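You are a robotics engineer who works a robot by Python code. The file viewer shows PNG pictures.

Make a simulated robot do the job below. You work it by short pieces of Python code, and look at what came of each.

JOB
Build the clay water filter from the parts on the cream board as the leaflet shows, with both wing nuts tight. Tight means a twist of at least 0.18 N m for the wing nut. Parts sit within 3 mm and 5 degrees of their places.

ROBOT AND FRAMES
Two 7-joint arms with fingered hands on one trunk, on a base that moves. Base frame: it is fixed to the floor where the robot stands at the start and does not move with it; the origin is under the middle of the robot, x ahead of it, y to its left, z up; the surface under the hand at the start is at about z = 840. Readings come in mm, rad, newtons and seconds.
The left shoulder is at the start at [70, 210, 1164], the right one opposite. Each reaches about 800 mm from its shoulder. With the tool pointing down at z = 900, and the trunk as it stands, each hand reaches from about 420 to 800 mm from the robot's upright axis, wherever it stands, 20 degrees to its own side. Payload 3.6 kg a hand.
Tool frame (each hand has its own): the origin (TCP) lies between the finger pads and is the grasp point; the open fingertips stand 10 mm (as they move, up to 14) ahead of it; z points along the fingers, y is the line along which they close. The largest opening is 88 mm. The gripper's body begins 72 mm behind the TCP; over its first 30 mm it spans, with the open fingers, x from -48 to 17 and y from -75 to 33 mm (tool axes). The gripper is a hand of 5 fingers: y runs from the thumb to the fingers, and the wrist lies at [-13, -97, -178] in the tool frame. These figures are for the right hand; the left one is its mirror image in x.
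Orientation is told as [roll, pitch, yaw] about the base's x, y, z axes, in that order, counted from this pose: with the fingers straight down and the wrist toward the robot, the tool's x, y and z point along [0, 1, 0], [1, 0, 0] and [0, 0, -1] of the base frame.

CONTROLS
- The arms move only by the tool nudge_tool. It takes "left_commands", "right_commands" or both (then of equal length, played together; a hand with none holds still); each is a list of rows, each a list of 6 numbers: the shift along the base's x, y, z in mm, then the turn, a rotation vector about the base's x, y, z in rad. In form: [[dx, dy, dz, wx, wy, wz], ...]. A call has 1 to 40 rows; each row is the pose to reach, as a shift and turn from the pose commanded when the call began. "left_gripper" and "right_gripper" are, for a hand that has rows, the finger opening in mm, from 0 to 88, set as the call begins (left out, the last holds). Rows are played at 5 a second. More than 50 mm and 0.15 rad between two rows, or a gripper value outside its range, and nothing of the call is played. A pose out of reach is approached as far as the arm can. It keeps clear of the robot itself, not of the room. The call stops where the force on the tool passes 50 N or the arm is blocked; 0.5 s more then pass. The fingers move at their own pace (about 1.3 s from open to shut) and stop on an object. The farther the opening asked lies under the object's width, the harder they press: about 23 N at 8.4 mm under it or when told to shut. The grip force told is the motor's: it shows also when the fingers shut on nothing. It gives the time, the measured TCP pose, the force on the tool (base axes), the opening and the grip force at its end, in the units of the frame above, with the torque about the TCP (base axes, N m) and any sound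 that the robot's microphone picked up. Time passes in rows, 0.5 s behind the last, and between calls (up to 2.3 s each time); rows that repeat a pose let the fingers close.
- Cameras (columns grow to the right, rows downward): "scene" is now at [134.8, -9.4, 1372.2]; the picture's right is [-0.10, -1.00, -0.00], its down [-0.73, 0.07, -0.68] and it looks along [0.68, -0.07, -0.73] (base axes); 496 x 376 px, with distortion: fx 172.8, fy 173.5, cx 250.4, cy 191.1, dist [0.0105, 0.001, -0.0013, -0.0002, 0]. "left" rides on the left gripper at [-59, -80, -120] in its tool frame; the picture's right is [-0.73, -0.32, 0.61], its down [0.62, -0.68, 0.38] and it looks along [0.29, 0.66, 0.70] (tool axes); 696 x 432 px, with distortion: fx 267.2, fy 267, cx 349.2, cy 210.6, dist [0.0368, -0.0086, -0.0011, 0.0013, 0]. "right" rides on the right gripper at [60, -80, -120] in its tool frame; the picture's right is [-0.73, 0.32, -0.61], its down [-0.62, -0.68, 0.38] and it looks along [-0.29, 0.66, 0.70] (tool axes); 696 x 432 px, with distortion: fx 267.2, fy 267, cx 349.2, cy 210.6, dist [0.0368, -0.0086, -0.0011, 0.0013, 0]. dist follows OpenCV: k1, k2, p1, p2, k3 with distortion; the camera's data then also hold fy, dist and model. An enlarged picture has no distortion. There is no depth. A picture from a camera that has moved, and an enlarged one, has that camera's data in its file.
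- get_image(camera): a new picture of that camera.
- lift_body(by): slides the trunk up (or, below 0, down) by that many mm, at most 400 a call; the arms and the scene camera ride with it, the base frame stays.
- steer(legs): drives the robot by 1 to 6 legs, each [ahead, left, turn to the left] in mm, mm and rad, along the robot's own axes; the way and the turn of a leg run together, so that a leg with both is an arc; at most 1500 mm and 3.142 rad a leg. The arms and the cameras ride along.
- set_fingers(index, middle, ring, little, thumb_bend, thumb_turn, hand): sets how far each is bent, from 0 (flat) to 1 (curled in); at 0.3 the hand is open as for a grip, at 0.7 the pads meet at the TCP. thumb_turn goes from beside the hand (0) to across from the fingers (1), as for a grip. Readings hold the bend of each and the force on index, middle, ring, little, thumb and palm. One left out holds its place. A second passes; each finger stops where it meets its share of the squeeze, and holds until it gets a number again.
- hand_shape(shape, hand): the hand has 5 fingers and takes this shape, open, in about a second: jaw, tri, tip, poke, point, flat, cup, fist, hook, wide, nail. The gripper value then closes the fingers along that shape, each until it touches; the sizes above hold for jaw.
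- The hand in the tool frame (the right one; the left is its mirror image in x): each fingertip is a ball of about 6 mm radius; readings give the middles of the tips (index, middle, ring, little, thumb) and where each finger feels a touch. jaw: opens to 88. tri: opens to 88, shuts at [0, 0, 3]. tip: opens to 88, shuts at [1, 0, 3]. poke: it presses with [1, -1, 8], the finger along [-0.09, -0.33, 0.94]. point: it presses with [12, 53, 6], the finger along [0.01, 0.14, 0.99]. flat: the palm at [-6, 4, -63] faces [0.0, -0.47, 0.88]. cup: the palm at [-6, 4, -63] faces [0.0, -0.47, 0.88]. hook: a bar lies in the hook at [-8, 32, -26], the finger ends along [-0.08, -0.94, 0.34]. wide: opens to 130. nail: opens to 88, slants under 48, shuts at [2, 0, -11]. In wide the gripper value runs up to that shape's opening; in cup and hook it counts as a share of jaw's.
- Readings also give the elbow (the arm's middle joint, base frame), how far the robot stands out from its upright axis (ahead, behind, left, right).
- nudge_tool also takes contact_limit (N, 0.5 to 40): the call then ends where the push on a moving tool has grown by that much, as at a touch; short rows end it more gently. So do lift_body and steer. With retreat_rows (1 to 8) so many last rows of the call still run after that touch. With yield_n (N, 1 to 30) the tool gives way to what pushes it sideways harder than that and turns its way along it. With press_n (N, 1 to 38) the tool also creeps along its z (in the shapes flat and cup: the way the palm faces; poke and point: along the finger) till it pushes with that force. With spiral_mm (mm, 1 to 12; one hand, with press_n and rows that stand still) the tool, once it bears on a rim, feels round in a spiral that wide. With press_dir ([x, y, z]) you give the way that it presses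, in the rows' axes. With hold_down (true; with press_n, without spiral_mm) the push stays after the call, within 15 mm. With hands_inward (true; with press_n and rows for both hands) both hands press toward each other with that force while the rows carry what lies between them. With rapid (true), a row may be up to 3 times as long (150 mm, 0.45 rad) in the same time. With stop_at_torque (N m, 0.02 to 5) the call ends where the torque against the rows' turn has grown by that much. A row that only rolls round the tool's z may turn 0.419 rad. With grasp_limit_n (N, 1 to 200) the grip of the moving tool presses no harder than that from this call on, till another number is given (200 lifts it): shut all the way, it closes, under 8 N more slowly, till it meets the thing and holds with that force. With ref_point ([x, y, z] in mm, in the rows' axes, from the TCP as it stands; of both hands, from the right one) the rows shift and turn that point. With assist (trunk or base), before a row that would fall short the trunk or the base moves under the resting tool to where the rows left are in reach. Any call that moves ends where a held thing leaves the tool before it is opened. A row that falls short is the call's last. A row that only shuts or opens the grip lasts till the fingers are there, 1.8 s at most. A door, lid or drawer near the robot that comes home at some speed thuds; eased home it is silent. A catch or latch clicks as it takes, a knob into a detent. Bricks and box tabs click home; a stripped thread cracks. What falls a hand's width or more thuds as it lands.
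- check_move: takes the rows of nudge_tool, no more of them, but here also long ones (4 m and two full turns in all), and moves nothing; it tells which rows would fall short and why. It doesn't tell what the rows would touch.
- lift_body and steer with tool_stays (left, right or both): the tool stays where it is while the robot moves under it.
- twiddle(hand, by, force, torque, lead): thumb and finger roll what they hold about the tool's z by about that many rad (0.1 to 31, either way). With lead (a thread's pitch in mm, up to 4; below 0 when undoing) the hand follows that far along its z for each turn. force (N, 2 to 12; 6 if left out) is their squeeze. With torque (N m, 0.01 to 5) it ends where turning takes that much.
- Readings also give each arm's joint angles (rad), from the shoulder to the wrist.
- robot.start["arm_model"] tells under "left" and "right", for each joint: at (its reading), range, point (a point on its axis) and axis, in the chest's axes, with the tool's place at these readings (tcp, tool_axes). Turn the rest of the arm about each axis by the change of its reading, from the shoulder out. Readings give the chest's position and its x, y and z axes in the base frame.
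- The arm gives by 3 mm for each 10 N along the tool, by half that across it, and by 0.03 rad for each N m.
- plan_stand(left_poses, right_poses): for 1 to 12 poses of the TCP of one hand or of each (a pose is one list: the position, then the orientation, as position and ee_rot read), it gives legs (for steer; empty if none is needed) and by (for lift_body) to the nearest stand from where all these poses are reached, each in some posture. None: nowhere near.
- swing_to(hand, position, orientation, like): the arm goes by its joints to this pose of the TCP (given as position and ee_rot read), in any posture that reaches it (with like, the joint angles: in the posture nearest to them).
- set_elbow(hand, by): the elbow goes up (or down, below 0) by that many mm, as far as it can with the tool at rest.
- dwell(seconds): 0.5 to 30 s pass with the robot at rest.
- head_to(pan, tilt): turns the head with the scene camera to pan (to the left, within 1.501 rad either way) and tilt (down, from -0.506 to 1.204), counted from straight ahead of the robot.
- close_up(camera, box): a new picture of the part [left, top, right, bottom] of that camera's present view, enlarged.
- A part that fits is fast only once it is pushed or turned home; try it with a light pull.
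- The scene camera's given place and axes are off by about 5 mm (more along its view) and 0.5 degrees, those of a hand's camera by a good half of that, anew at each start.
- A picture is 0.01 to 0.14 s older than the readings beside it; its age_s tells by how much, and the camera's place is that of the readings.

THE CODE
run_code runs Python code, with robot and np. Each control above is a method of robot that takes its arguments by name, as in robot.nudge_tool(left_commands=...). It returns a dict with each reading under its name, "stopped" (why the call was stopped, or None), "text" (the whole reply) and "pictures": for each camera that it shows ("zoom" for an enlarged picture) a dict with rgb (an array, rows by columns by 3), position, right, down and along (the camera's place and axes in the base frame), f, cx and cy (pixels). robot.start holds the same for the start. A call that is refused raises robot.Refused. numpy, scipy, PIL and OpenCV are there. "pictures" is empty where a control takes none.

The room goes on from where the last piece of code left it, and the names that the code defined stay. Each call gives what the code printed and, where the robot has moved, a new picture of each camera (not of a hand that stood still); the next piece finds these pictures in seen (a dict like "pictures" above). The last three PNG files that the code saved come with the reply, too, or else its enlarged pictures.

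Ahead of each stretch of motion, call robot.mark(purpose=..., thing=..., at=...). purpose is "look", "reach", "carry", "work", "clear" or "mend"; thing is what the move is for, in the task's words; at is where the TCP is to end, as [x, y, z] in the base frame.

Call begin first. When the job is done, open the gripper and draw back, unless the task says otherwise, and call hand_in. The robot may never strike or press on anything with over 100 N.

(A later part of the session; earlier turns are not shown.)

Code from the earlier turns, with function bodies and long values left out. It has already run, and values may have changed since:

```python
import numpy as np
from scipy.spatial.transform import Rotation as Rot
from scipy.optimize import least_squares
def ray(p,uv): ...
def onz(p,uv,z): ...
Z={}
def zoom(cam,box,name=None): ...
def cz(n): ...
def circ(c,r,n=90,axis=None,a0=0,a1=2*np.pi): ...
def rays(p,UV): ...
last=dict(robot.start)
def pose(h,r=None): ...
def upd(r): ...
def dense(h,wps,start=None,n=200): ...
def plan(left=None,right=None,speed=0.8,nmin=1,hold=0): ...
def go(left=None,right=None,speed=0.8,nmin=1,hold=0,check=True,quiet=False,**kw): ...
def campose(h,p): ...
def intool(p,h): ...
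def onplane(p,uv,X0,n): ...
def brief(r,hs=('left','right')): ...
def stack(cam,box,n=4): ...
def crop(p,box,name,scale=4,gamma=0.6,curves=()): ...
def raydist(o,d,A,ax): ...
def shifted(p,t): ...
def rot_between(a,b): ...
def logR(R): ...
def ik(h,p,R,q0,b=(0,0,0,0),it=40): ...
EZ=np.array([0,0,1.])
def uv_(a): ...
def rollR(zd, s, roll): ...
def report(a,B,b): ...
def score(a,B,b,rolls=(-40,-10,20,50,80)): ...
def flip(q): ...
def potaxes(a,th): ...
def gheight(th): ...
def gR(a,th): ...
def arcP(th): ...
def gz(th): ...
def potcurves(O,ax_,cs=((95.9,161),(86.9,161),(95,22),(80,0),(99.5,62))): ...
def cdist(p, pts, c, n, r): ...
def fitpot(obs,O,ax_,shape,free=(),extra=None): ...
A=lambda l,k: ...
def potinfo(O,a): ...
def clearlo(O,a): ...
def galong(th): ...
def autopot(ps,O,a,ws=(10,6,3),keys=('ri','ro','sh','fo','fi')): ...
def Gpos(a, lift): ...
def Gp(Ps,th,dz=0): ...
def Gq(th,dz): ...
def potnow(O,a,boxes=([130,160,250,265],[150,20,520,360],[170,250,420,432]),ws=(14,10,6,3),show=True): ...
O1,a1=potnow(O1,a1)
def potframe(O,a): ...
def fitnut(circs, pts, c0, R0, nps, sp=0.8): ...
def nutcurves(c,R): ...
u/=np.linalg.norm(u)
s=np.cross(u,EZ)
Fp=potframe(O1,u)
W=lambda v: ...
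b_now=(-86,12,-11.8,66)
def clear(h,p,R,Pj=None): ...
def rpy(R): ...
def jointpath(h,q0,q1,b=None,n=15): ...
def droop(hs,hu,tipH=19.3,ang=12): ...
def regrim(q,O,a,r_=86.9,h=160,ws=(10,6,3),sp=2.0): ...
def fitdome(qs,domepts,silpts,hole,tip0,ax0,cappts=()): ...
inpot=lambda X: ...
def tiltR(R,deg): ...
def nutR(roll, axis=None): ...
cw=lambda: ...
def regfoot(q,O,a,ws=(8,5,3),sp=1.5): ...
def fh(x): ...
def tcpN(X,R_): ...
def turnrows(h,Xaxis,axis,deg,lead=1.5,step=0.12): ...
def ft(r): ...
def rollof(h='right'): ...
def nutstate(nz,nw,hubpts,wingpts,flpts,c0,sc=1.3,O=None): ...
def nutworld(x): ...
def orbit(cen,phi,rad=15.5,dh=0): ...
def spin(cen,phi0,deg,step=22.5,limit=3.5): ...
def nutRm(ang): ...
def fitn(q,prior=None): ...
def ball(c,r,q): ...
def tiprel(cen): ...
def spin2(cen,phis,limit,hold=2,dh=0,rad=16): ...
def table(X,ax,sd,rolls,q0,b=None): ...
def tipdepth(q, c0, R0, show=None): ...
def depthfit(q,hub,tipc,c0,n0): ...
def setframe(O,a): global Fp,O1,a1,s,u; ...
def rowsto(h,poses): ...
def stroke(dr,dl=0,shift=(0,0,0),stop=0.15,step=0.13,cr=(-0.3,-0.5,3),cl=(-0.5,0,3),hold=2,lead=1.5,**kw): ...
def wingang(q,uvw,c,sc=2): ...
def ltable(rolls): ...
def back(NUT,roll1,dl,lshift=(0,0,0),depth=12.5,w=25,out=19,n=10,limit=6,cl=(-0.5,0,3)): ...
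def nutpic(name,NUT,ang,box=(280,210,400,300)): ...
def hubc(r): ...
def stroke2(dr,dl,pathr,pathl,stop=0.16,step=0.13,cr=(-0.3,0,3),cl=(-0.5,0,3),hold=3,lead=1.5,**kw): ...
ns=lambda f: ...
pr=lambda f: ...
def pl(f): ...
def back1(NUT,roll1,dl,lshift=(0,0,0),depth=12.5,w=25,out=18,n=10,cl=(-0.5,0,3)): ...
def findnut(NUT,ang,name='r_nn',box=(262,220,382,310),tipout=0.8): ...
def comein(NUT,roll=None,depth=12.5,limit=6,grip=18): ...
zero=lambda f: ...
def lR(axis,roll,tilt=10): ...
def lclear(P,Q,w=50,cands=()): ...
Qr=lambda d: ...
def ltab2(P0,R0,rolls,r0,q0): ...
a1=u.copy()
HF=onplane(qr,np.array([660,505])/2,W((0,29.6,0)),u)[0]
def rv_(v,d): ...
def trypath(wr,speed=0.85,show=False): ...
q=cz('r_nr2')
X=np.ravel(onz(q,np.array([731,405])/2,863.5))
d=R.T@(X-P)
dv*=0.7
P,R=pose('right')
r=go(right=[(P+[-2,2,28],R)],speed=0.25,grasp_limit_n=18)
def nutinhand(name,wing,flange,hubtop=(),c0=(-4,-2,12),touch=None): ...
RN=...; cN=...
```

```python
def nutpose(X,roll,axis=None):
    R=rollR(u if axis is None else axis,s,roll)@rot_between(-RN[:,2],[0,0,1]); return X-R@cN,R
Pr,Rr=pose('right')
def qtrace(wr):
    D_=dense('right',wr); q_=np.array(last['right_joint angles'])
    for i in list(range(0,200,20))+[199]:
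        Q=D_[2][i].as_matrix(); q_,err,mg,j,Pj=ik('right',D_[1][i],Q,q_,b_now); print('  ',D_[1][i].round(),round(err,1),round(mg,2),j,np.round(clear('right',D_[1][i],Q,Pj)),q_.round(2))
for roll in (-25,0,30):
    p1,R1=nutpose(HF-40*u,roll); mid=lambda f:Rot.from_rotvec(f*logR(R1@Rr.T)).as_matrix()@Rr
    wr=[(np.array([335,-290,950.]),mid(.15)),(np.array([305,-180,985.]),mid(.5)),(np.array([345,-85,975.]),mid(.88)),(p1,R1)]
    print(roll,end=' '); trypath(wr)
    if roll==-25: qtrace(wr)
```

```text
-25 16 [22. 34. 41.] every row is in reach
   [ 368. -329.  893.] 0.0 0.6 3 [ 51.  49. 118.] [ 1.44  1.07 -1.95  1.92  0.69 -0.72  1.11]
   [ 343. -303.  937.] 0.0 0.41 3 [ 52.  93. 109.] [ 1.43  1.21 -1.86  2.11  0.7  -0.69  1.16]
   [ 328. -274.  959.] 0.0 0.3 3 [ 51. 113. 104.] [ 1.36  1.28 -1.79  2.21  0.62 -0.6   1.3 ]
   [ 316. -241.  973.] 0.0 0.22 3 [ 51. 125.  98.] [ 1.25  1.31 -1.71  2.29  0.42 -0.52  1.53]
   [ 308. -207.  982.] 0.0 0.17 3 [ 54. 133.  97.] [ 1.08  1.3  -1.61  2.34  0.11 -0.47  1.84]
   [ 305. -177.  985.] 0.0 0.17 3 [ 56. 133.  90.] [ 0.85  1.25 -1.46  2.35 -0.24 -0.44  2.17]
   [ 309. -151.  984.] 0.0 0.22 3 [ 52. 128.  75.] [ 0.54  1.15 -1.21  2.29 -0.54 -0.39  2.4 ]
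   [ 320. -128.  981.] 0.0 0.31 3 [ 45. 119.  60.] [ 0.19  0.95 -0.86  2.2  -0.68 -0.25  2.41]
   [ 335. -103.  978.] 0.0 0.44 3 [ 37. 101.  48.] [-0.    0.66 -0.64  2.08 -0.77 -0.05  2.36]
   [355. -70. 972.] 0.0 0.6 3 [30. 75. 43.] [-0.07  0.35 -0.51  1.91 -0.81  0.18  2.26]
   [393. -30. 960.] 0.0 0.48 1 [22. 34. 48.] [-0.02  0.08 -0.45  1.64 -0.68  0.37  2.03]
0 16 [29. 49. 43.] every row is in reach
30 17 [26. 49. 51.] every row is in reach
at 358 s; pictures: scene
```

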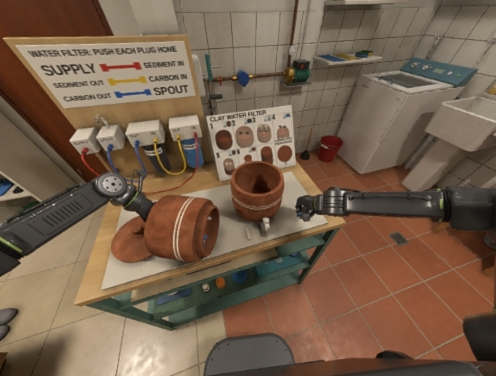

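```python
for roll in (-25,0,30):
    p1,R1=nutpose(HF-40*u,roll); mid=lambda f:Rot.from_rotvec(f*logR(R1@Rr.T)).as_matrix()@Rr
    wr=[(np.array([335,-290,950.]),mid(.15)),(np.array([305,-180,985.]),mid(.5)),(np.array([345,-85,975.]),mid(.88)),(p1,R1)]
    c=plan(None,wr,0.85)['right_commands']
    seq=[roll]+list(range(roll+20,78,20))+[78,50,20,-10,-32,0,30,55,78]
    c+=rowsto('right',[nutpose(HF-3*u,r_) for r_ in seq])
    print(roll,len(c),seq,robot.check_move(right_commands=c)['text'].split('\n')[0])
def table2(X,rolls,q0):
    q=np.array(q0)
    for r_ in rolls:
        p,R=nutpose(X,r_); q,err,mg,j,Pj=ik('right',p,R,q,b_now); print(r_,round(err,1),round(mg,2),j,np.round(clear('right',p,R,Pj)),q.round(2),Pj[3].round())
table2(HF-3*u,[-25,-10,5,20,35,50,65,78,50,20,-10,-32],[-0.02,0.08,-0.45,1.64,-0.68,0.37,2.03])
```

```text
-25 31 [-25, -5, 15, 35, 55, 75, 78, 50, 20, -10, -32, 0, 30, 55, 78] every row is in reach
0 29 [0, 20, 40, 60, 78, 50, 20, -10, -32, 0, 30, 55, 78] every row is in reach
30 29 [30, 50, 70, 78, 50, 20, -10, -32, 0, 30, 55, 78] every row is in reach
-25 0.0 0.43 1 [40. 29. 68.] [ 0.04  0.03 -0.53  1.57 -0.54  0.33  1.85] [ -22. -208.  925.]
-10 0.0 0.53 1 [45. 49. 78.] [ 0.07  0.13 -0.65  1.69 -0.46  0.02  2.05] [ -20. -238.  927.]
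5 0.0 0.64 1 [45. 60. 85.] [ 0.16  0.24 -0.78  1.8  -0.3  -0.27  2.21] [  -3. -272.  935.]
20 0.0 0.65 3 [44. 59. 91.] [ 0.25  0.29 -0.84  1.87 -0.05 -0.5   2.28] [  17. -292.  945.]
35 0.0 0.61 3 [43. 60. 95.] [ 0.31  0.3  -0.84  1.91  0.2  -0.71  2.31] [  34. -299.  952.]
50 0.0 0.53 5 [43. 62. 98.] [ 0.38  0.3  -0.83  1.91  0.44 -0.88  2.38] [  53. -304.  961.]
65 0.0 0.43 5 [41. 66. 98.] [ 0.5   0.34 -0.87  1.87  0.68 -0.98  2.52] [  79. -318.  979.]
78 0.0 0.38 6 [26. 68. 97.] [ 0.61  0.37 -0.92  1.81  0.91 -1.02  2.63] [ 101. -331.  999.]
50 0.0 0.55 5 [43. 62. 98.] [ 0.42  0.33 -0.87  1.91  0.43 -0.86  2.44] [  59. -312.  967.]
20 0.0 0.65 3 [44. 59. 91.] [ 0.25  0.3  -0.85  1.87 -0.06 -0.51  2.29] [  18. -294.  946.]
-10 0.0 0.53 1 [45. 49. 78.] [ 0.07  0.13 -0.65  1.69 -0.54  0.02  2.13] [ -20. -237.  927.]
-32 0.0 0.42 1 [38. 18. 60.] [ 0.06  0.01 -0.51  1.5  -0.48  0.45  1.7 ] [ -15. -206.  926.]
at 358 s; pictures: scene
```

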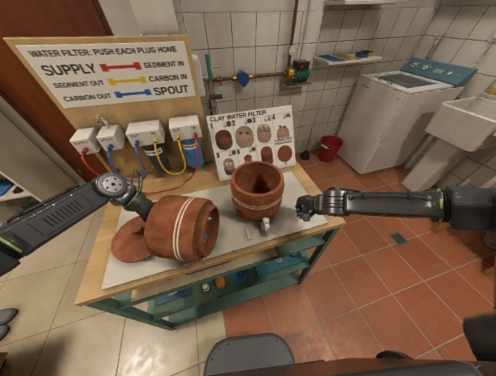

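```python
p1,R1=nutpose(HF-52*u,-25); p2,_=nutpose(HF-31*u,-25); mid=lambda f:Rot.from_rotvec(f*logR(R1@Rr.T)).as_matrix()@Rr
wr=[(np.array([335,-290,950.]),mid(.15)),(np.array([303,-180,985.]),mid(.5)),(np.array([338,-88,977.]),mid(.88)),(p1,R1),(p2,R1)]
trypath(wr)
robot.mark(purpose='carry',thing='wing nut',at=[float(x) for x in nutpose(HF-3*u,-25)[0]])
r=go(right=wr,speed=0.7); ft(r); print(r['right_joint angles'],r['right_fingertips'])
Z['r_j1']=stack('right',(280,210,400,300),3); Z['r_j1b']=stack('right',(262,220,382,310),3); Z['r_j1w']=zoom('right',(100,60,480,432)); Z['s_j1']=stack('scene',(190,205,250,250),4)
crop(cz('r_j1'),(0,0,696,434),'a.png',scale=2,gamma=0.7); crop(cz('s_j1'),(0,0,496,376),'b.png',scale=2,gamma=0.7)
```

```text
16 [18. 34. 36.] every row is in reach
19 rows
right pos [396.5, -22.2, 958.5] rpy [ 92.4 -25.  -27.3] F [0.8, -0.7, 0.7] M [-0.02, 0.03, -0.02] w 4.0 g 14.1 ff [5.6, 4.6, 0.0, 0.1, 10.4, 0.0]
  | right_touch: [[6.6, -0.5, 1.5], [-8.3, 2.6, 3.2], -, -, [-1.0, -7.1, 4.4]]
left F(s,u,up) [-0.5 -0.2 -1.8] M [ 0.09  0.   -0.01]  right F(s,u,up) [ 1.  -0.4  0.7] M [-0.03  0.02 -0.02]  
[-0.045, -0.021, -0.382, 1.623, -0.895, 0.429, 2.147] [[5.7, 0.9, 1.2], [-6.7, 7.5, 2.5], [-21.0, -2.3, -54.7], [-31.2, -5.2, -60.3], [0.4, -8.2, 2.2]]
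at 363 s; pictures: scene, right, a.png, b.png
```

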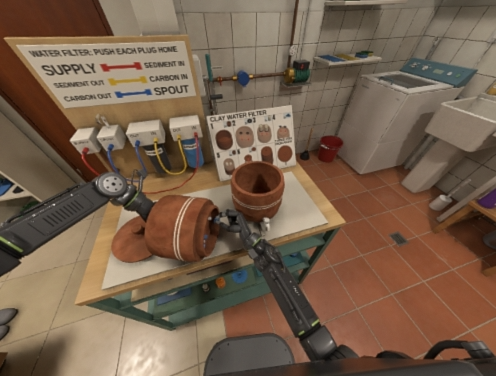

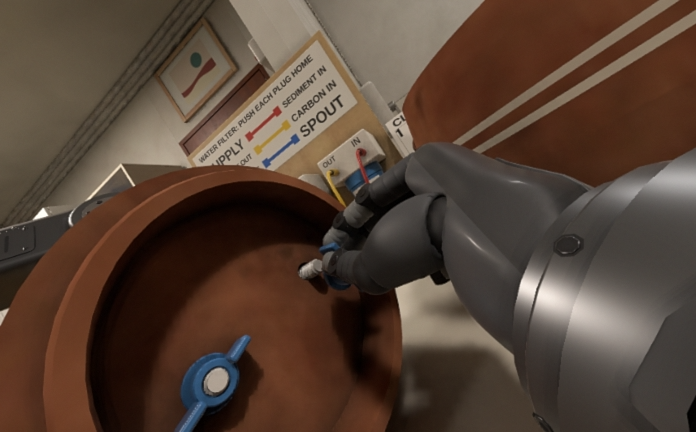

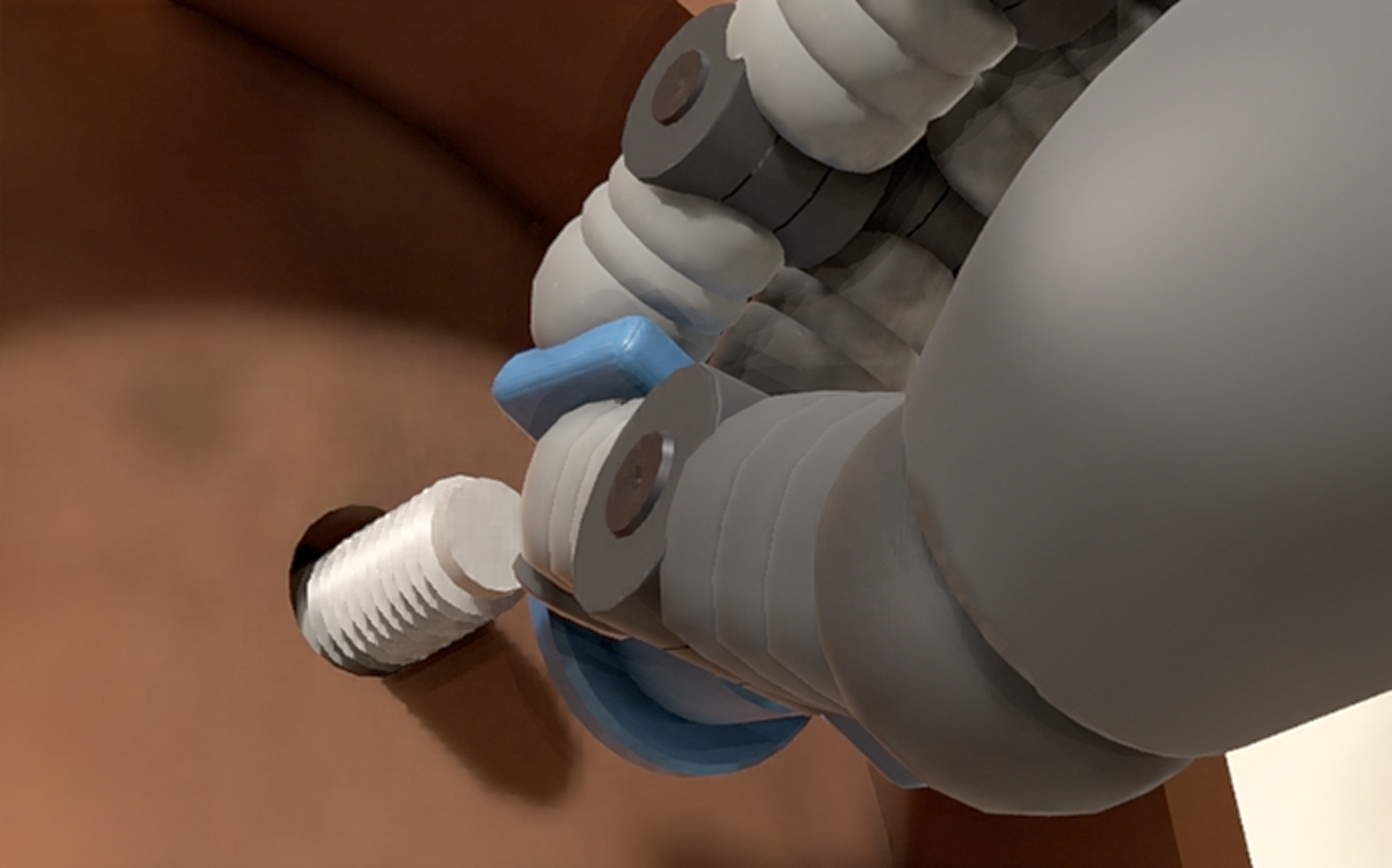

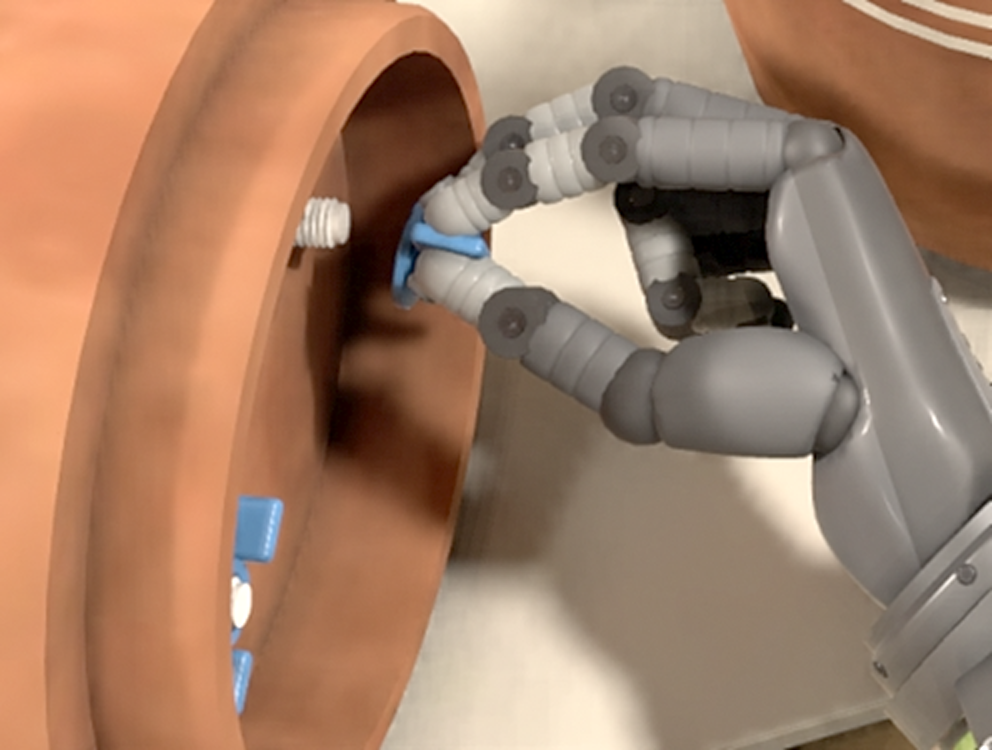

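```python
qh=cz('r_j1'); qs=cz('s_j1'); P,R=pose('right')
flg=A([(531,602),(543,660),(580,722),(640,765),(705,776),(765,760),(805,722)],2); jn=A([(618,650),(650,695),(700,722)],2)
fls=A([(399,303),(393,288),(394,262),(402,232),(414,206)],2)
def fitrel():
    R0=R@np.array([[1,0,0],[0,-1,0],[0,0,-1.]])
    def un(x): return x[:3],Rot.from_rotvec(x[3:6]).as_matrix()@R0,x[6:9],x[9:12]
    def f(x):
        c,Rn,T_,tp=un(x); q2=shifted(qs,T_); res=[cdist(qh,flg,c+0.4*Rn[:,2],Rn[:,2],11.9)/0.2,cdist(qh,jn,c+3*Rn[:,2],Rn[:,2],9)/0.5,cdist(q2,fls,c+0.2*Rn[:,2],Rn[:,2],11.9)/0.35]
        for q_,uv,X,sg in ((qh,(632,335),c+Rn@[19,0.5,17.6],.4),(qh,(506,388),c+Rn@[19,0.3,4.9],.4),(qh,(908,778),c+Rn@[-19.2,0.8,4.7],.7),(q2,(480,245),c+Rn@[19,0,17.4],.4),(q2,(420,233),c+Rn@[19,0,5],.5),(qh,(487,535),tp,.2),(q2,(343,221),tp,.3)):
            o,d=ray(q_,np.array(uv)/2); res.append(np.cross(d,X-o)/sg)
        res.append(T_/2.5); return np.concatenate(res)
    r=least_squares(f,np.r_[P+R@[-8,-4,11],0,0,0,0,0,0,HF-15*u],x_scale=[1,1,1,.05,.05,.05,1,1,1,1,1,1]); c,Rn,T_,tp=un(r.x)
    print('nut tool',(R.T@(c-P)).round(1),'axis(s,u,up)',(-Rn[:,2]@Fp).round(3),'wing',(Rn[:,0]@Fp).round(2),'nut',inpot(c),'tip',inpot(tp),'T',T_.round(1),'rms',np.sqrt(np.mean(r.fun**2)).round(2)); return c,Rn,T_,tp
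c,Rn,T_,tp=fitrel()
print('hole',inpot(onplane(qh,np.array([355,590])/2,tp+15*u,u)[0]), 'left grip',inpot(pose('left')[0]+pose('left')[1]@[0,0,3]))
crop(qh,(0,0,696,434),'a.png',scale=2,gamma=0.7,curves=nutcurves(c,Rn)+[circ(tp,3.7,16,u),circ(tp+15*u,4.9,20,u)]); crop(shifted(qs,T_),(0,0,496,376),'b.png',scale=2,gamma=0.7,curves=nutcurves(c,Rn)+[circ(tp,3.7,16,u),circ(tp+12*u,4.9,20,u)])
```

```text
nut tool [-11.1  -5.3  12. ] axis(s,u,up) [0.138 0.986 0.094] wing [-0.36 -0.04  0.93] nut [37.782 -0.083 -3.496] tip [36.817 12.541  5.607] T [-1.6 -0.6 -1.1] rms 0.57
hole [36.448 27.541  6.762] left grip [ 38.332 121.974   5.159]
at 363 s; pictures: a.png, b.png
```

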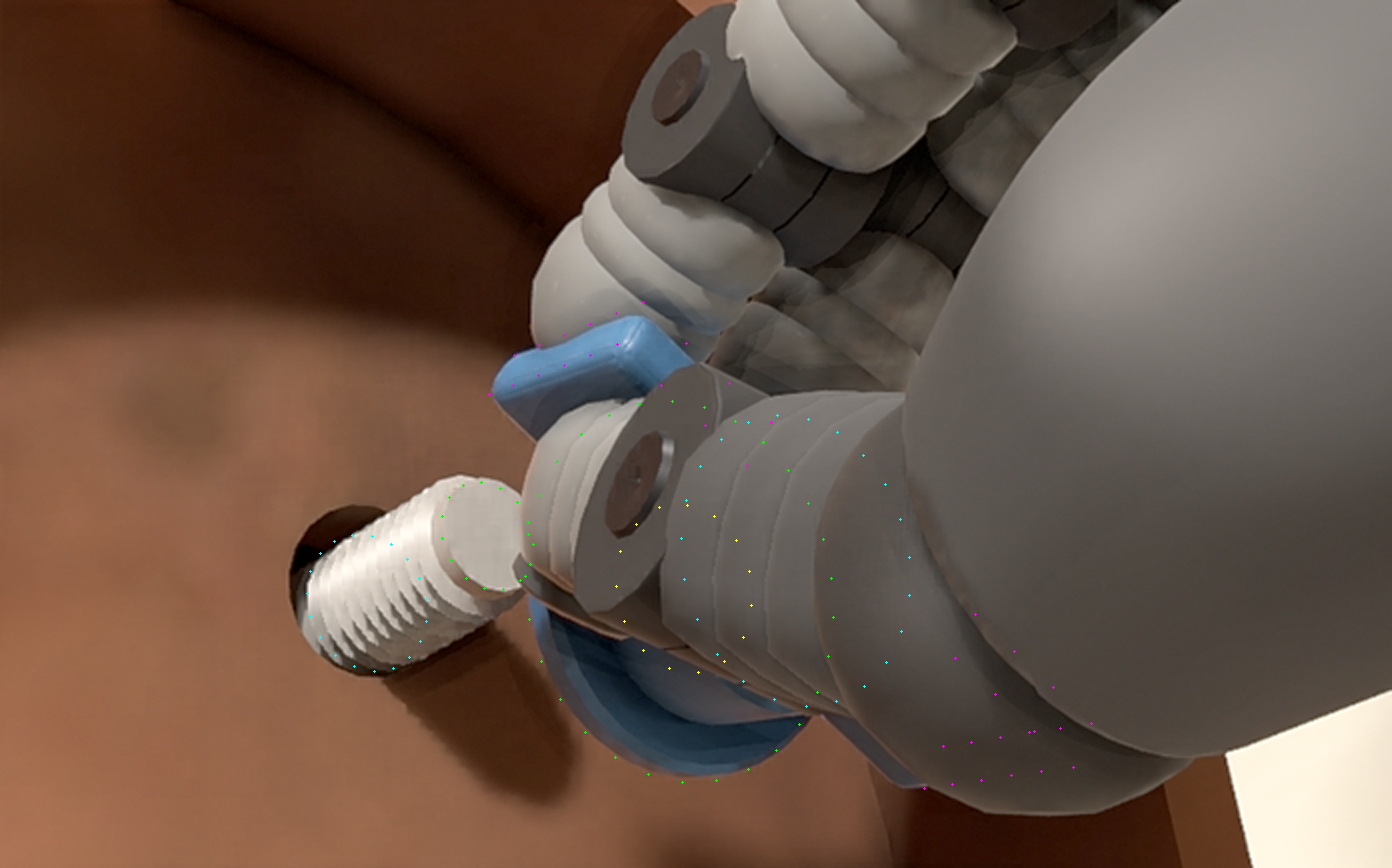

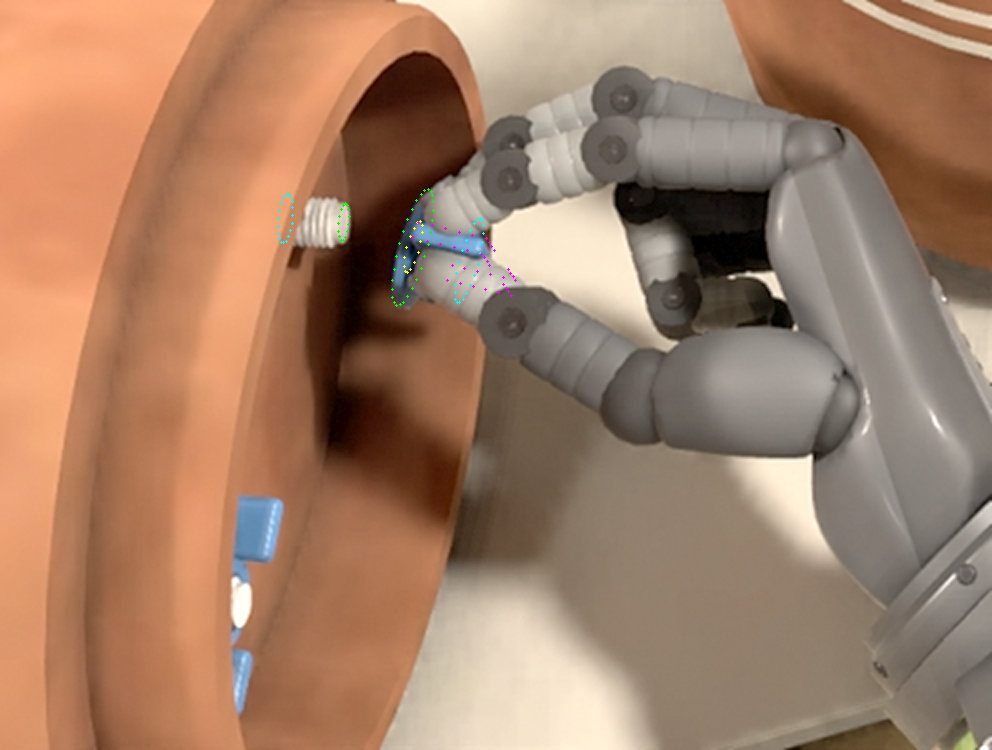

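```python
cN=R.T@(c-P); RN=R.T@Rn
TP=tp-0.5*(0.8*s+0.55*EZ)*np.array(1.0)
TP=tp+ (-0.45)*s*0.6 -0.3*EZ*0.3
roll=-24
p1,R1=nutpose(TP-3.5*u,roll); print(np.round(clear('right',p1,R1)),inpot(p1),np.round(clear('right',*nutpose(TP+13*u,75))),np.round(clear('right',*nutpose(TP+13*u,roll))))
r=go(right=[(nutpose(TP-8*u,roll)[0],R1),(p1,R1)],speed=0.45,contact_limit=4); ft(r); print(r['right_fingertips'])
Z['r_j2']=stack('right',(280,210,400,300),3); Z['s_j2']=stack('scene',(190,205,250,250),4)
P,R=pose('right'); cv_=nutcurves(P+R@cN,R@RN)+[circ(TP,3.7,16,u),circ(TP+15*u,4.9,20,u)]
crop(cz('r_j2'),(0,0,696,434),'a.png',scale=2,gamma=0.7,curves=cv_); crop(shifted(cz('s_j2'),T_),(0,0,496,376),'b.png',scale=2,gamma=0.7,curves=cv_)
```

```text
[24. 45. 45.] [37.558 -2.252 18.411] [ 5. 60. 69.] [33. 42. 50.]
5 rows
right pos [400.1, -13.1, 968.4] rpy [ 86.6 -23.8 -16.8] F [-0.3, -0.3, 0.2] M [0.05, -0.01, 0.0] w 4.0 g 13.9 ff [6.8, 5.3, 0.0, 0.0, 11.8, 0.1]
  | right_touch: [[6.1, -1.8, 2.2], [-9.6, 4.0, 3.1], -, -, [-1.1, -6.7, 3.1]]
left F(s,u,up) [-0.2 -0.2 -2.6] M [ 0.06 -0.03 -0.01]  right F(s,u,up) [-0.2 -0.4  0.2] M [0.05 0.01 0.  ]  
[[5.7, 0.9, 1.2], [-6.7, 7.5, 2.5], [-21.0, -2.3, -54.7], [-31.2, -5.2, -60.3], [0.4, -8.2, 2.2]]
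at 364 s; pictures: scene, right, a.png, b.png
```

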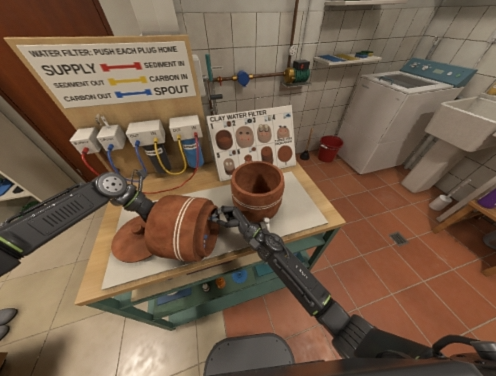

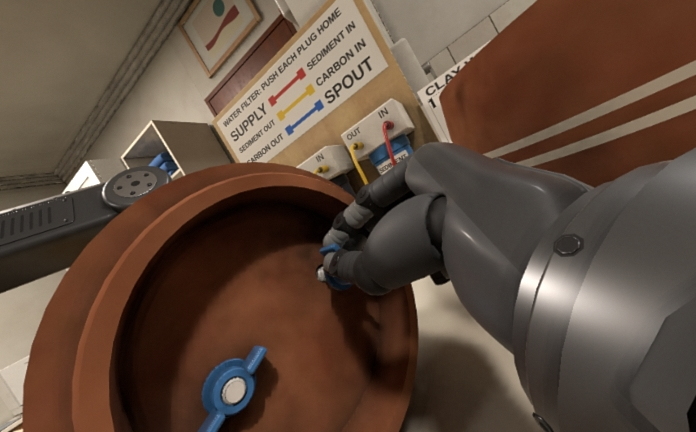

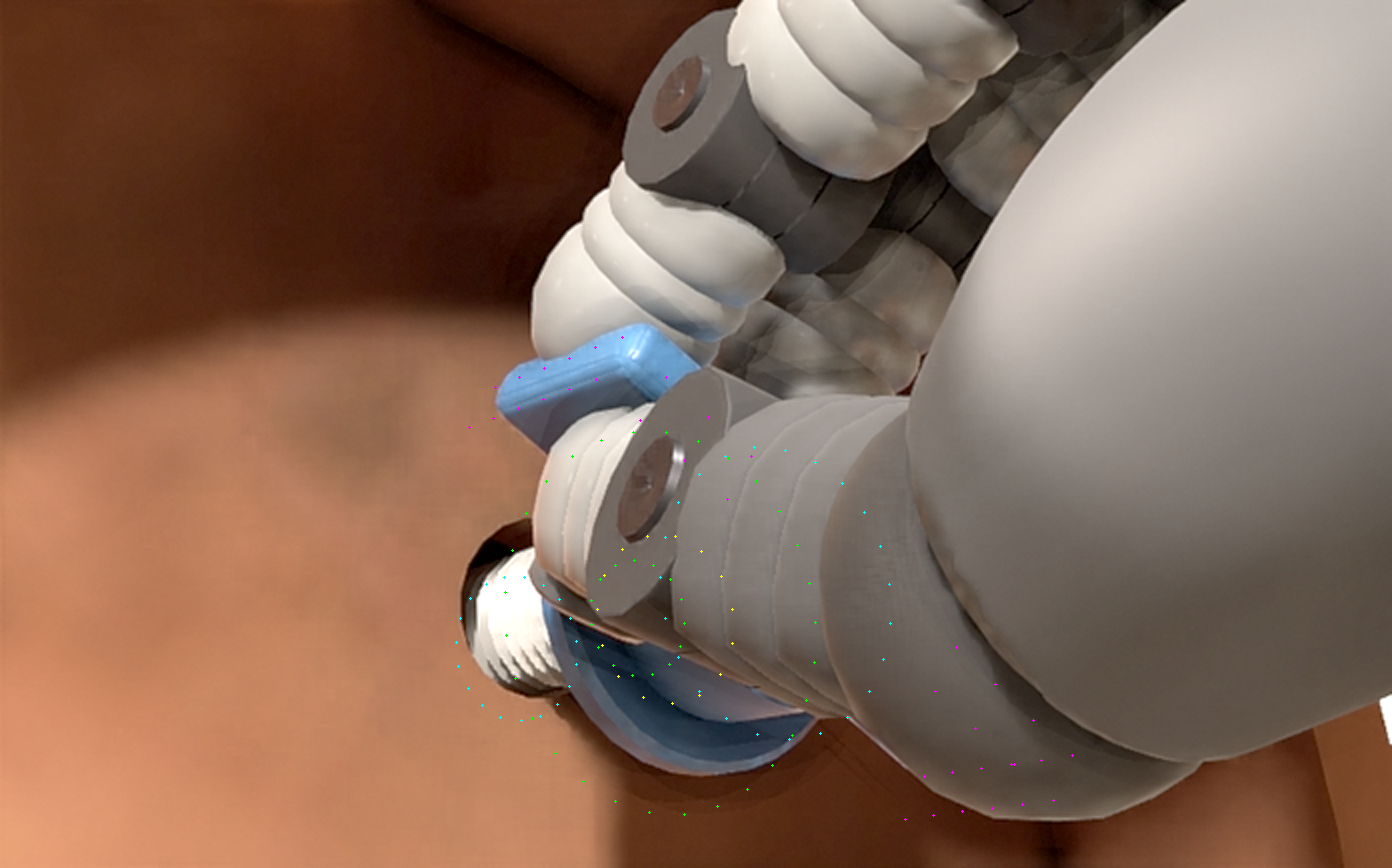

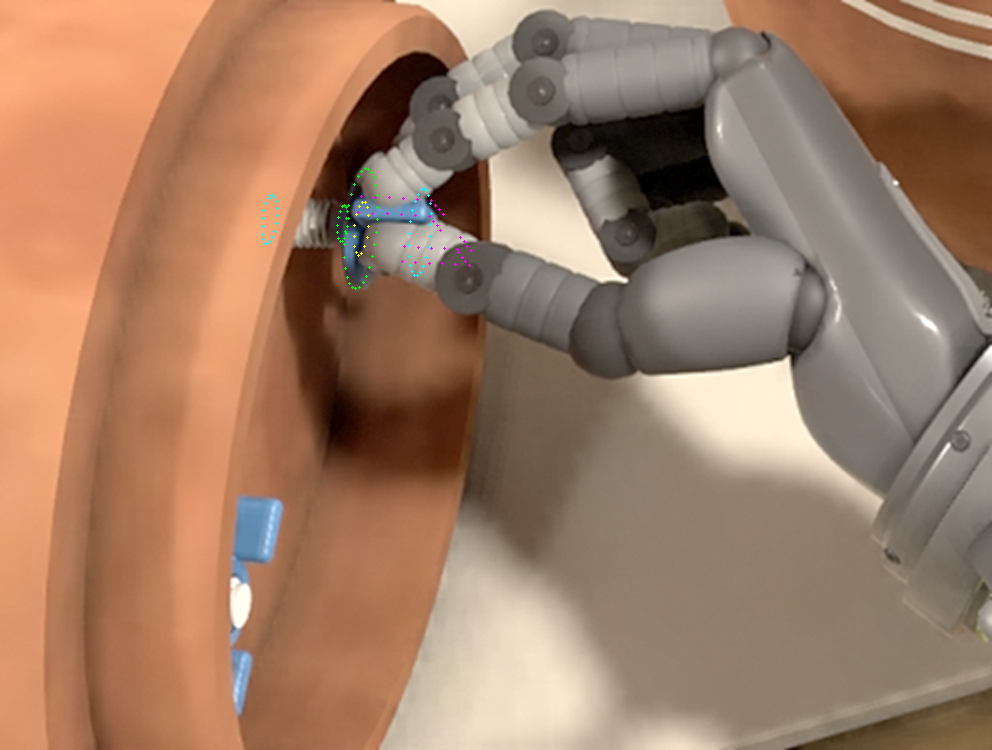

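```python
qh=cz('r_j2'); qs=cz('s_j2'); P,R=campose('right',Z['r_j2'])
flg=A([(543,598),(556,655),(592,717),(650,762),(705,775),(768,760),(812,720)],2); jn=A([(632,655),(662,697),(710,721)],2)
fls=A([(356,289),(346,275),(343,255),(347,215),(357,180)],2)
ssil=A([(485,582),(500,563),(525,550),(545,691),(562,686)],2); sbase=A([(477,598),(476,630),(487,662),(512,686)],2)
R0=R@RN
def f(x):
    c=x[:3]; Rn=Rot.from_rotvec(x[3:6]).as_matrix()@R0; T_=x[6:9]; tp=x[9:12]; q2=shifted(qs,T_)
    res=[cdist(qh,flg,c+0.4*Rn[:,2],Rn[:,2],11.9)/0.2,cdist(qh,jn,c+3*Rn[:,2],Rn[:,2],9)/0.5,cdist(q2,fls,c+0.2*Rn[:,2],Rn[:,2],11.9)/0.35]
    for q_,uv,X,sg in ((qh,(637,343),c+Rn@[19,0.5,17.6],.4),(qh,(510,398),c+Rn@[19,0.3,4.9],.4),(q2,(424,211),c+Rn@[19,0,17.4],.4),(q2,(361,210),c+Rn@[19,0,5],.5),(q2,(316,223.5),tp+6*u,.2),(q2,(343,223.5),tp,.5),(qh,(534,608),tp+15*u+0.8*EZ,.4)):
        o,d=ray(q_,np.array(uv)/2); res.append(np.cross(d,X-o)/sg)
    o,d=rays(qh,ssil[1:]); res.append((raydist(o,d,tp,u)-4.85)/0.25)
    res.append(T_/2.5); res.append(x[3:6]/0.05); return np.concatenate(res)
r_=least_squares(f,np.r_[P+R@cN,0,0,0,0,0,0,TP],x_scale=[1,1,1,.05,.05,.05,1,1,1,1,1,1]); x=r_.x; c=x[:3]; tp=x[9:12]; Rn=Rot.from_rotvec(x[3:6]).as_matrix()@R0
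print('tip-nut',((tp-c)@Fp).round(1),'axis',(-Rn[:,2]@Fp).round(3),'tool',(R.T@(c-P)).round(1),np.sqrt(np.mean(r_.fun**2)).round(2),x[6:9])
```

```text
tip-nut [0.4 3.3 0.3] axis [-0.005  1.    -0.015] tool [-11.5  -3.5  11.8] 0.5 [ 0.858 -1.756  0.501]
at 364 s; pictures: none, as the robot has not moved
```

```python
lat=0.4*s+0.3*EZ
robot.mark(purpose='carry',thing='wing nut',at=[float(x) for x in pose('right')[0]+15*u])
rows=[list(lat+d*u)+[0,0,0] for d in (1.5,3.5,5.5,8,10.5,12.5,14,15,15.5,15.5,15.5)]
P0=pose('right')[0]
r=upd(robot.nudge_tool(right_commands=rows,contact_limit=3.5)); brief(r,['right']); ft(r); print((pose('right')[0]-P0)@Fp)
Z['r_j3']=stack('right',(280,210,400,300),3); Z['s_j3']=stack('scene',(190,205,250,250),4)
crop(cz('r_j3'),(0,0,696,434),'a.png',scale=2,gamma=0.7); crop(cz('s_j3'),(0,0,496,376),'b.png',scale=2,gamma=0.7)
```

```text
STOPPED: stopped in row 7 (right hand): the force on the tool changed by as much as was asked; the commanded pose now lies on the row's line, as far along as the tool got
right pos [404.8, -6.7, 969.4] rpy [ 86.6 -23.8 -16.9] F [-0.3, -0.7, -1.3] M [0.05, -0.03, -0.06] w 3.2 g 18.0 ff [8.9, 9.3, 0.1, 0.1, 15.1, 0.0]
  | right_touch: [[6.1, -1.6, 2.0], [-8.3, 3.9, 3.7], -, -, [-1.0, -7.2, 3.3]]
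left F(s,u,up) [-0.5  1.2 -1.9] M [ 0.04 -0.04 -0.02]  right F(s,u,up) [-0.  -0.8 -1.3] M [ 0.06 -0.01 -0.06]  
[2.008 7.682 1.   ]
at 366 s; pictures: scene, right, a.png, b.png
```

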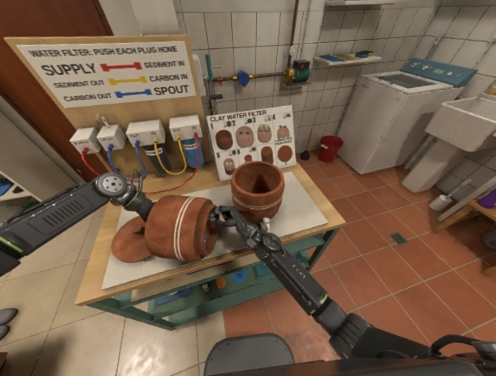

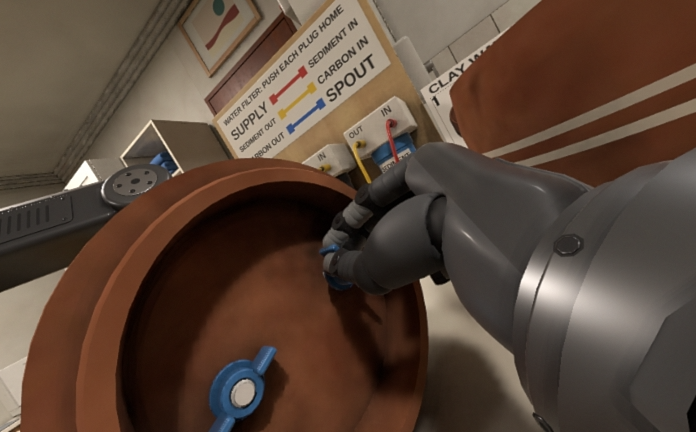

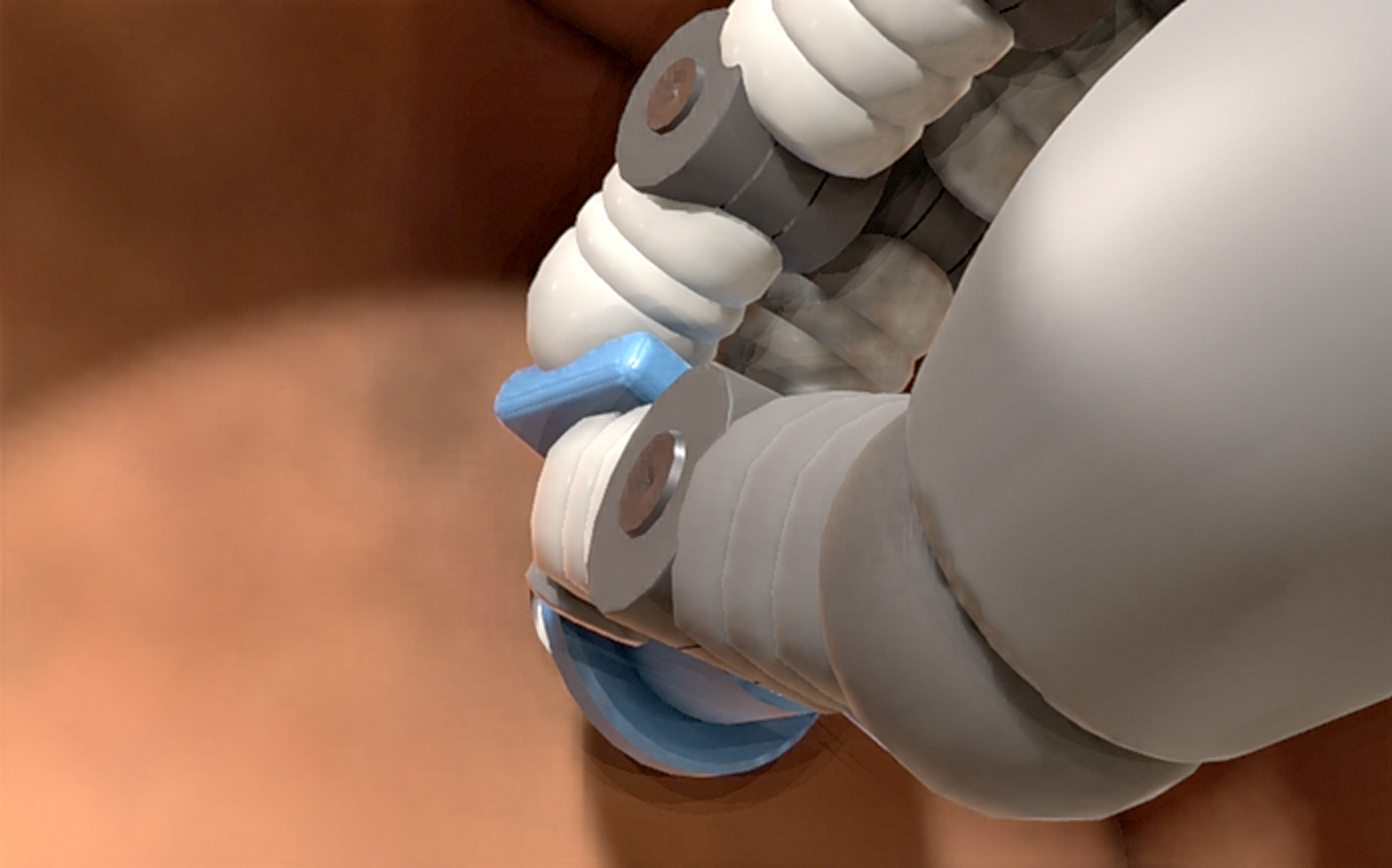

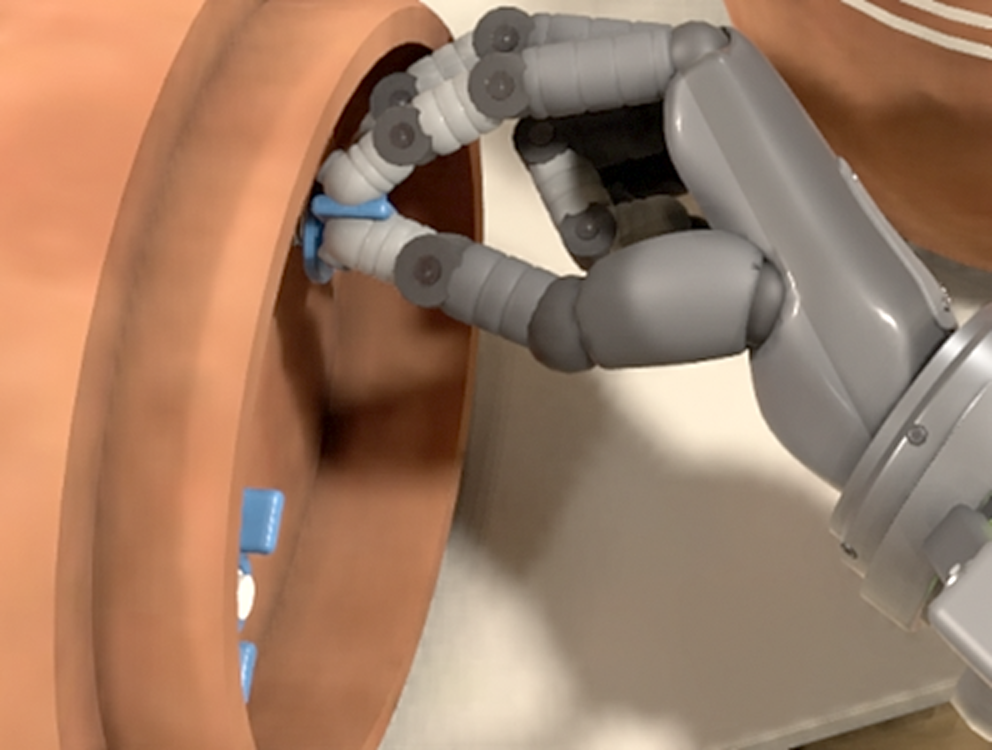

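```python
P0,R=pose('right'); cN=np.array([-11.4,-4.0,11.8]); X=P0+R@cN
rows=turnrows('right',X,u,44,lead=0,step=0.1); rows+=[rows[-1]]*2
robot.mark(purpose='work',thing='wing nut',at=[float(x) for x in P0+np.array(rows[-1][:3])+6*u])
r=upd(robot.nudge_tool(right_commands=rows,press_n=3,press_dir=[float(x) for x in u])); brief(r); ft(r)
P,R=pose('right'); print('nut moved',(P+R@cN-X)@Fp,inpot(P+R@cN),rollof())
Z['r_j4']=stack('right',(280,210,400,300),3); Z['s_j4']=stack('scene',(190,205,250,250),4)
crop(cz('r_j4'),(0,0,696,434),'a.png',scale=2,gamma=0.7); crop(cz('s_j4'),(0,0,496,376),'b.png',scale=2,gamma=0.7)
```

```text
left pos [447.8, 107.7, 957.9] rpy [-8.4 69.7 59.6] F [2.6, 2.0, -1.6] M [0.09, -0.04, 0.02] w 38.9 g 23.2 ff [10.8, 12.7, 0.2, 0.0, 19.7, 0.0]
right pos [412.7, -5.5, 964.9] rpy [ 90.1  19.9 -17.1] F [-1.8, -0.9, 1.2] M [-0.01, 0.02, -0.09] w 3.7 g 18.1 ff [9.0, 11.3, 0.1, 0.1, 15.4, 0.0]
  | left_touch: [[-6.6, 24.6, 4.0], [6.4, 25.6, 3.7], -, -, [0.3, -26.6, 3.9]] / right_touch: [[5.6, -1.7, 1.1], [-8.6, 3.5, 4.4], -, -, [-0.8, -6.6, 2.8]]
left F(s,u,up) [ 1.7  2.8 -1.6] M [ 0.1  -0.    0.02]  right F(s,u,up) [-1.3 -1.5  1.2] M [-0.02  0.01 -0.09]  
nut moved [-1.935  4.026 -1.185] [37.228 20.137  5.349] 19.940060493989876
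at 368 s; pictures: scene, right, a.png, b.png
```

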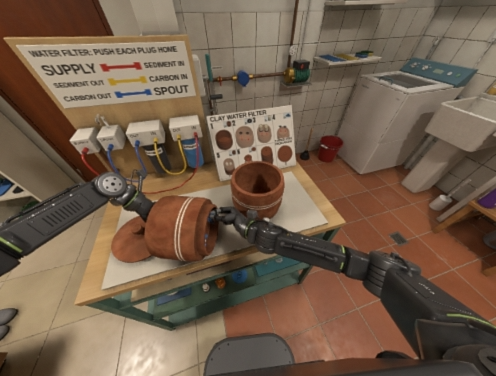

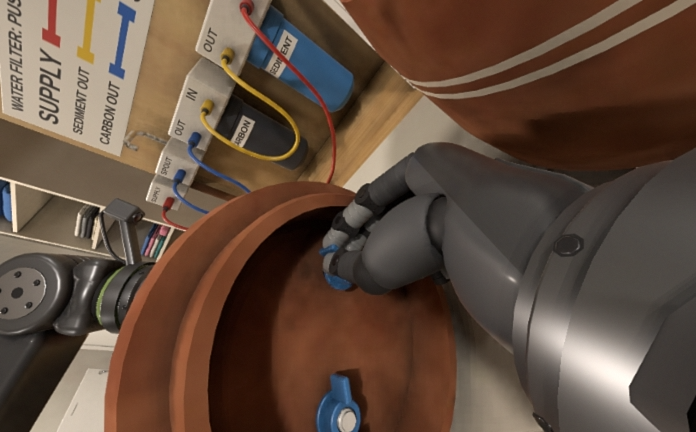

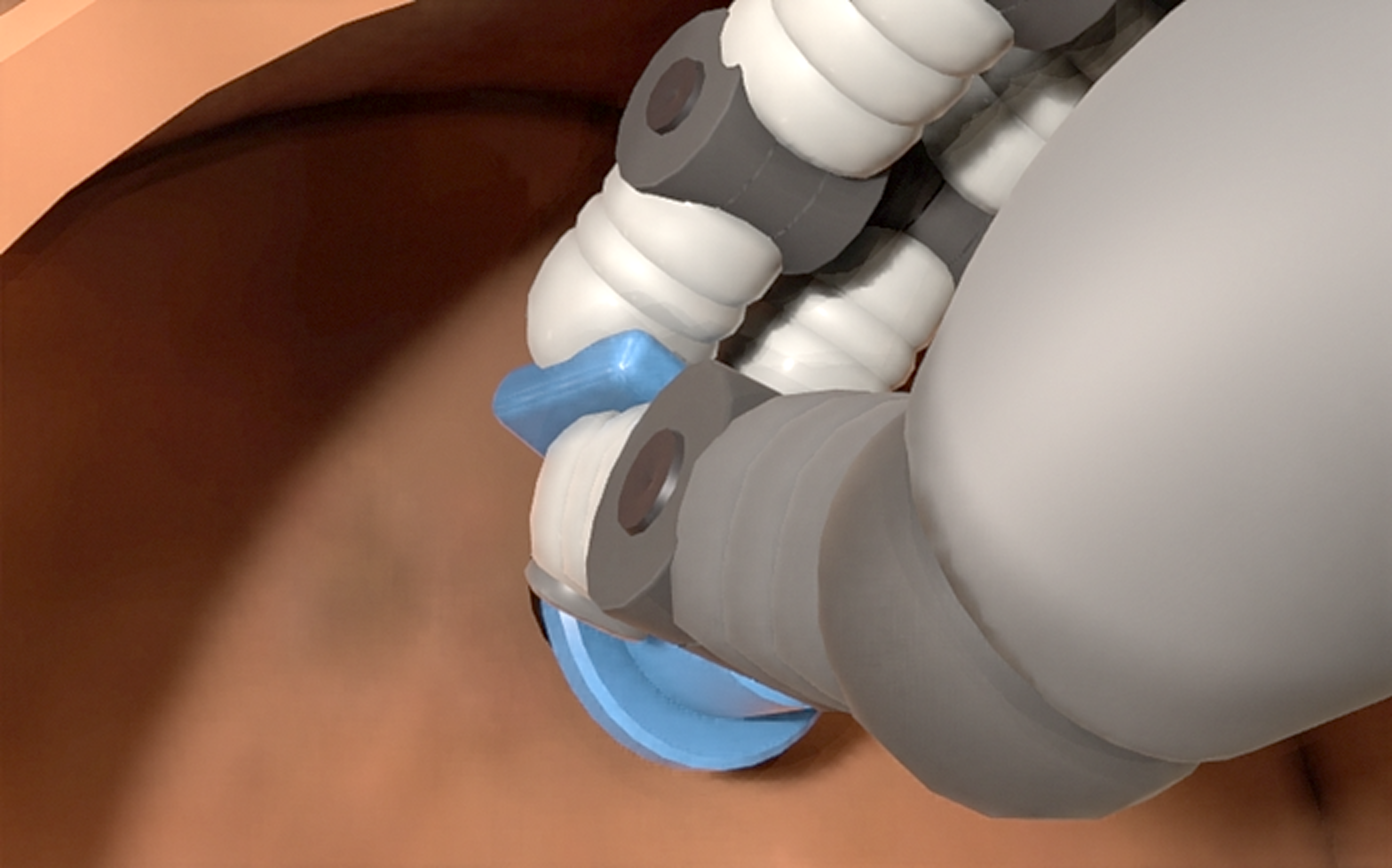

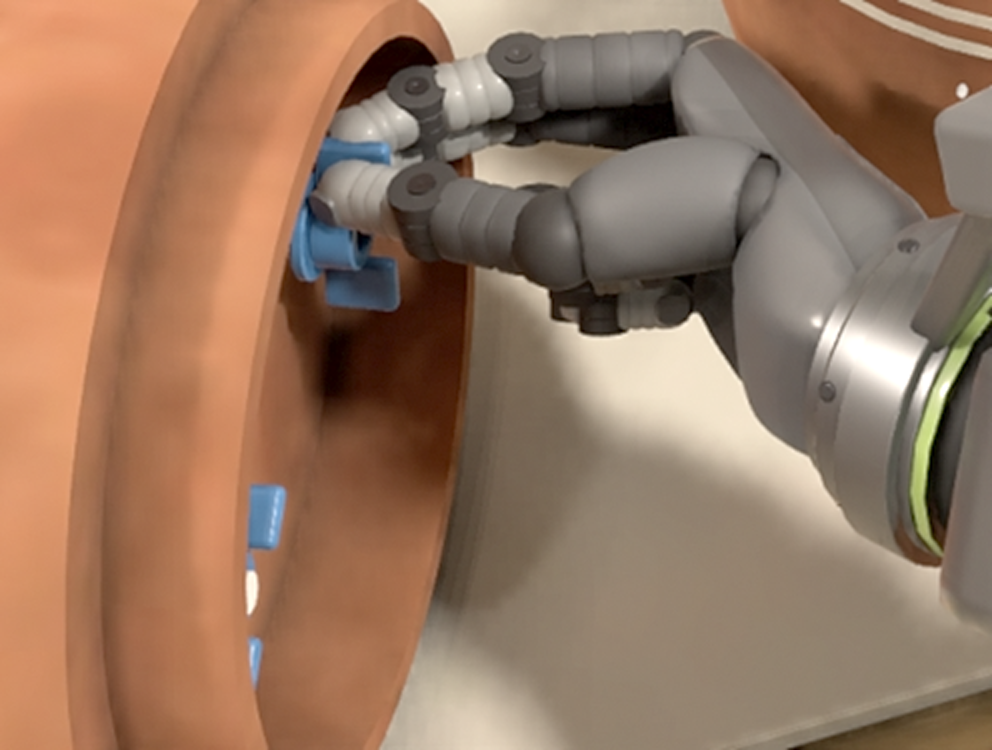

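```python
qh=cz('r_j4'); qs=cz('s_j4'); P,R=campose('right',Z['r_j4'])
crop(qs,(125,55,225,170),'b.png',scale=8,gamma=0.7)
O2,a2=potnow(O1,a1,boxes=([120,165,240,275],[200,120,560,432],[90,160,480,432]),ws=(12,8,5,3),show=False); print(inpot(O2))
```

```text
0.4 tilt 90.4 a 22.7 low 850.7 O [368.064   2.807 951.05 ]
[1.226 0.227 0.846]
at 368 s; pictures: b.png
```

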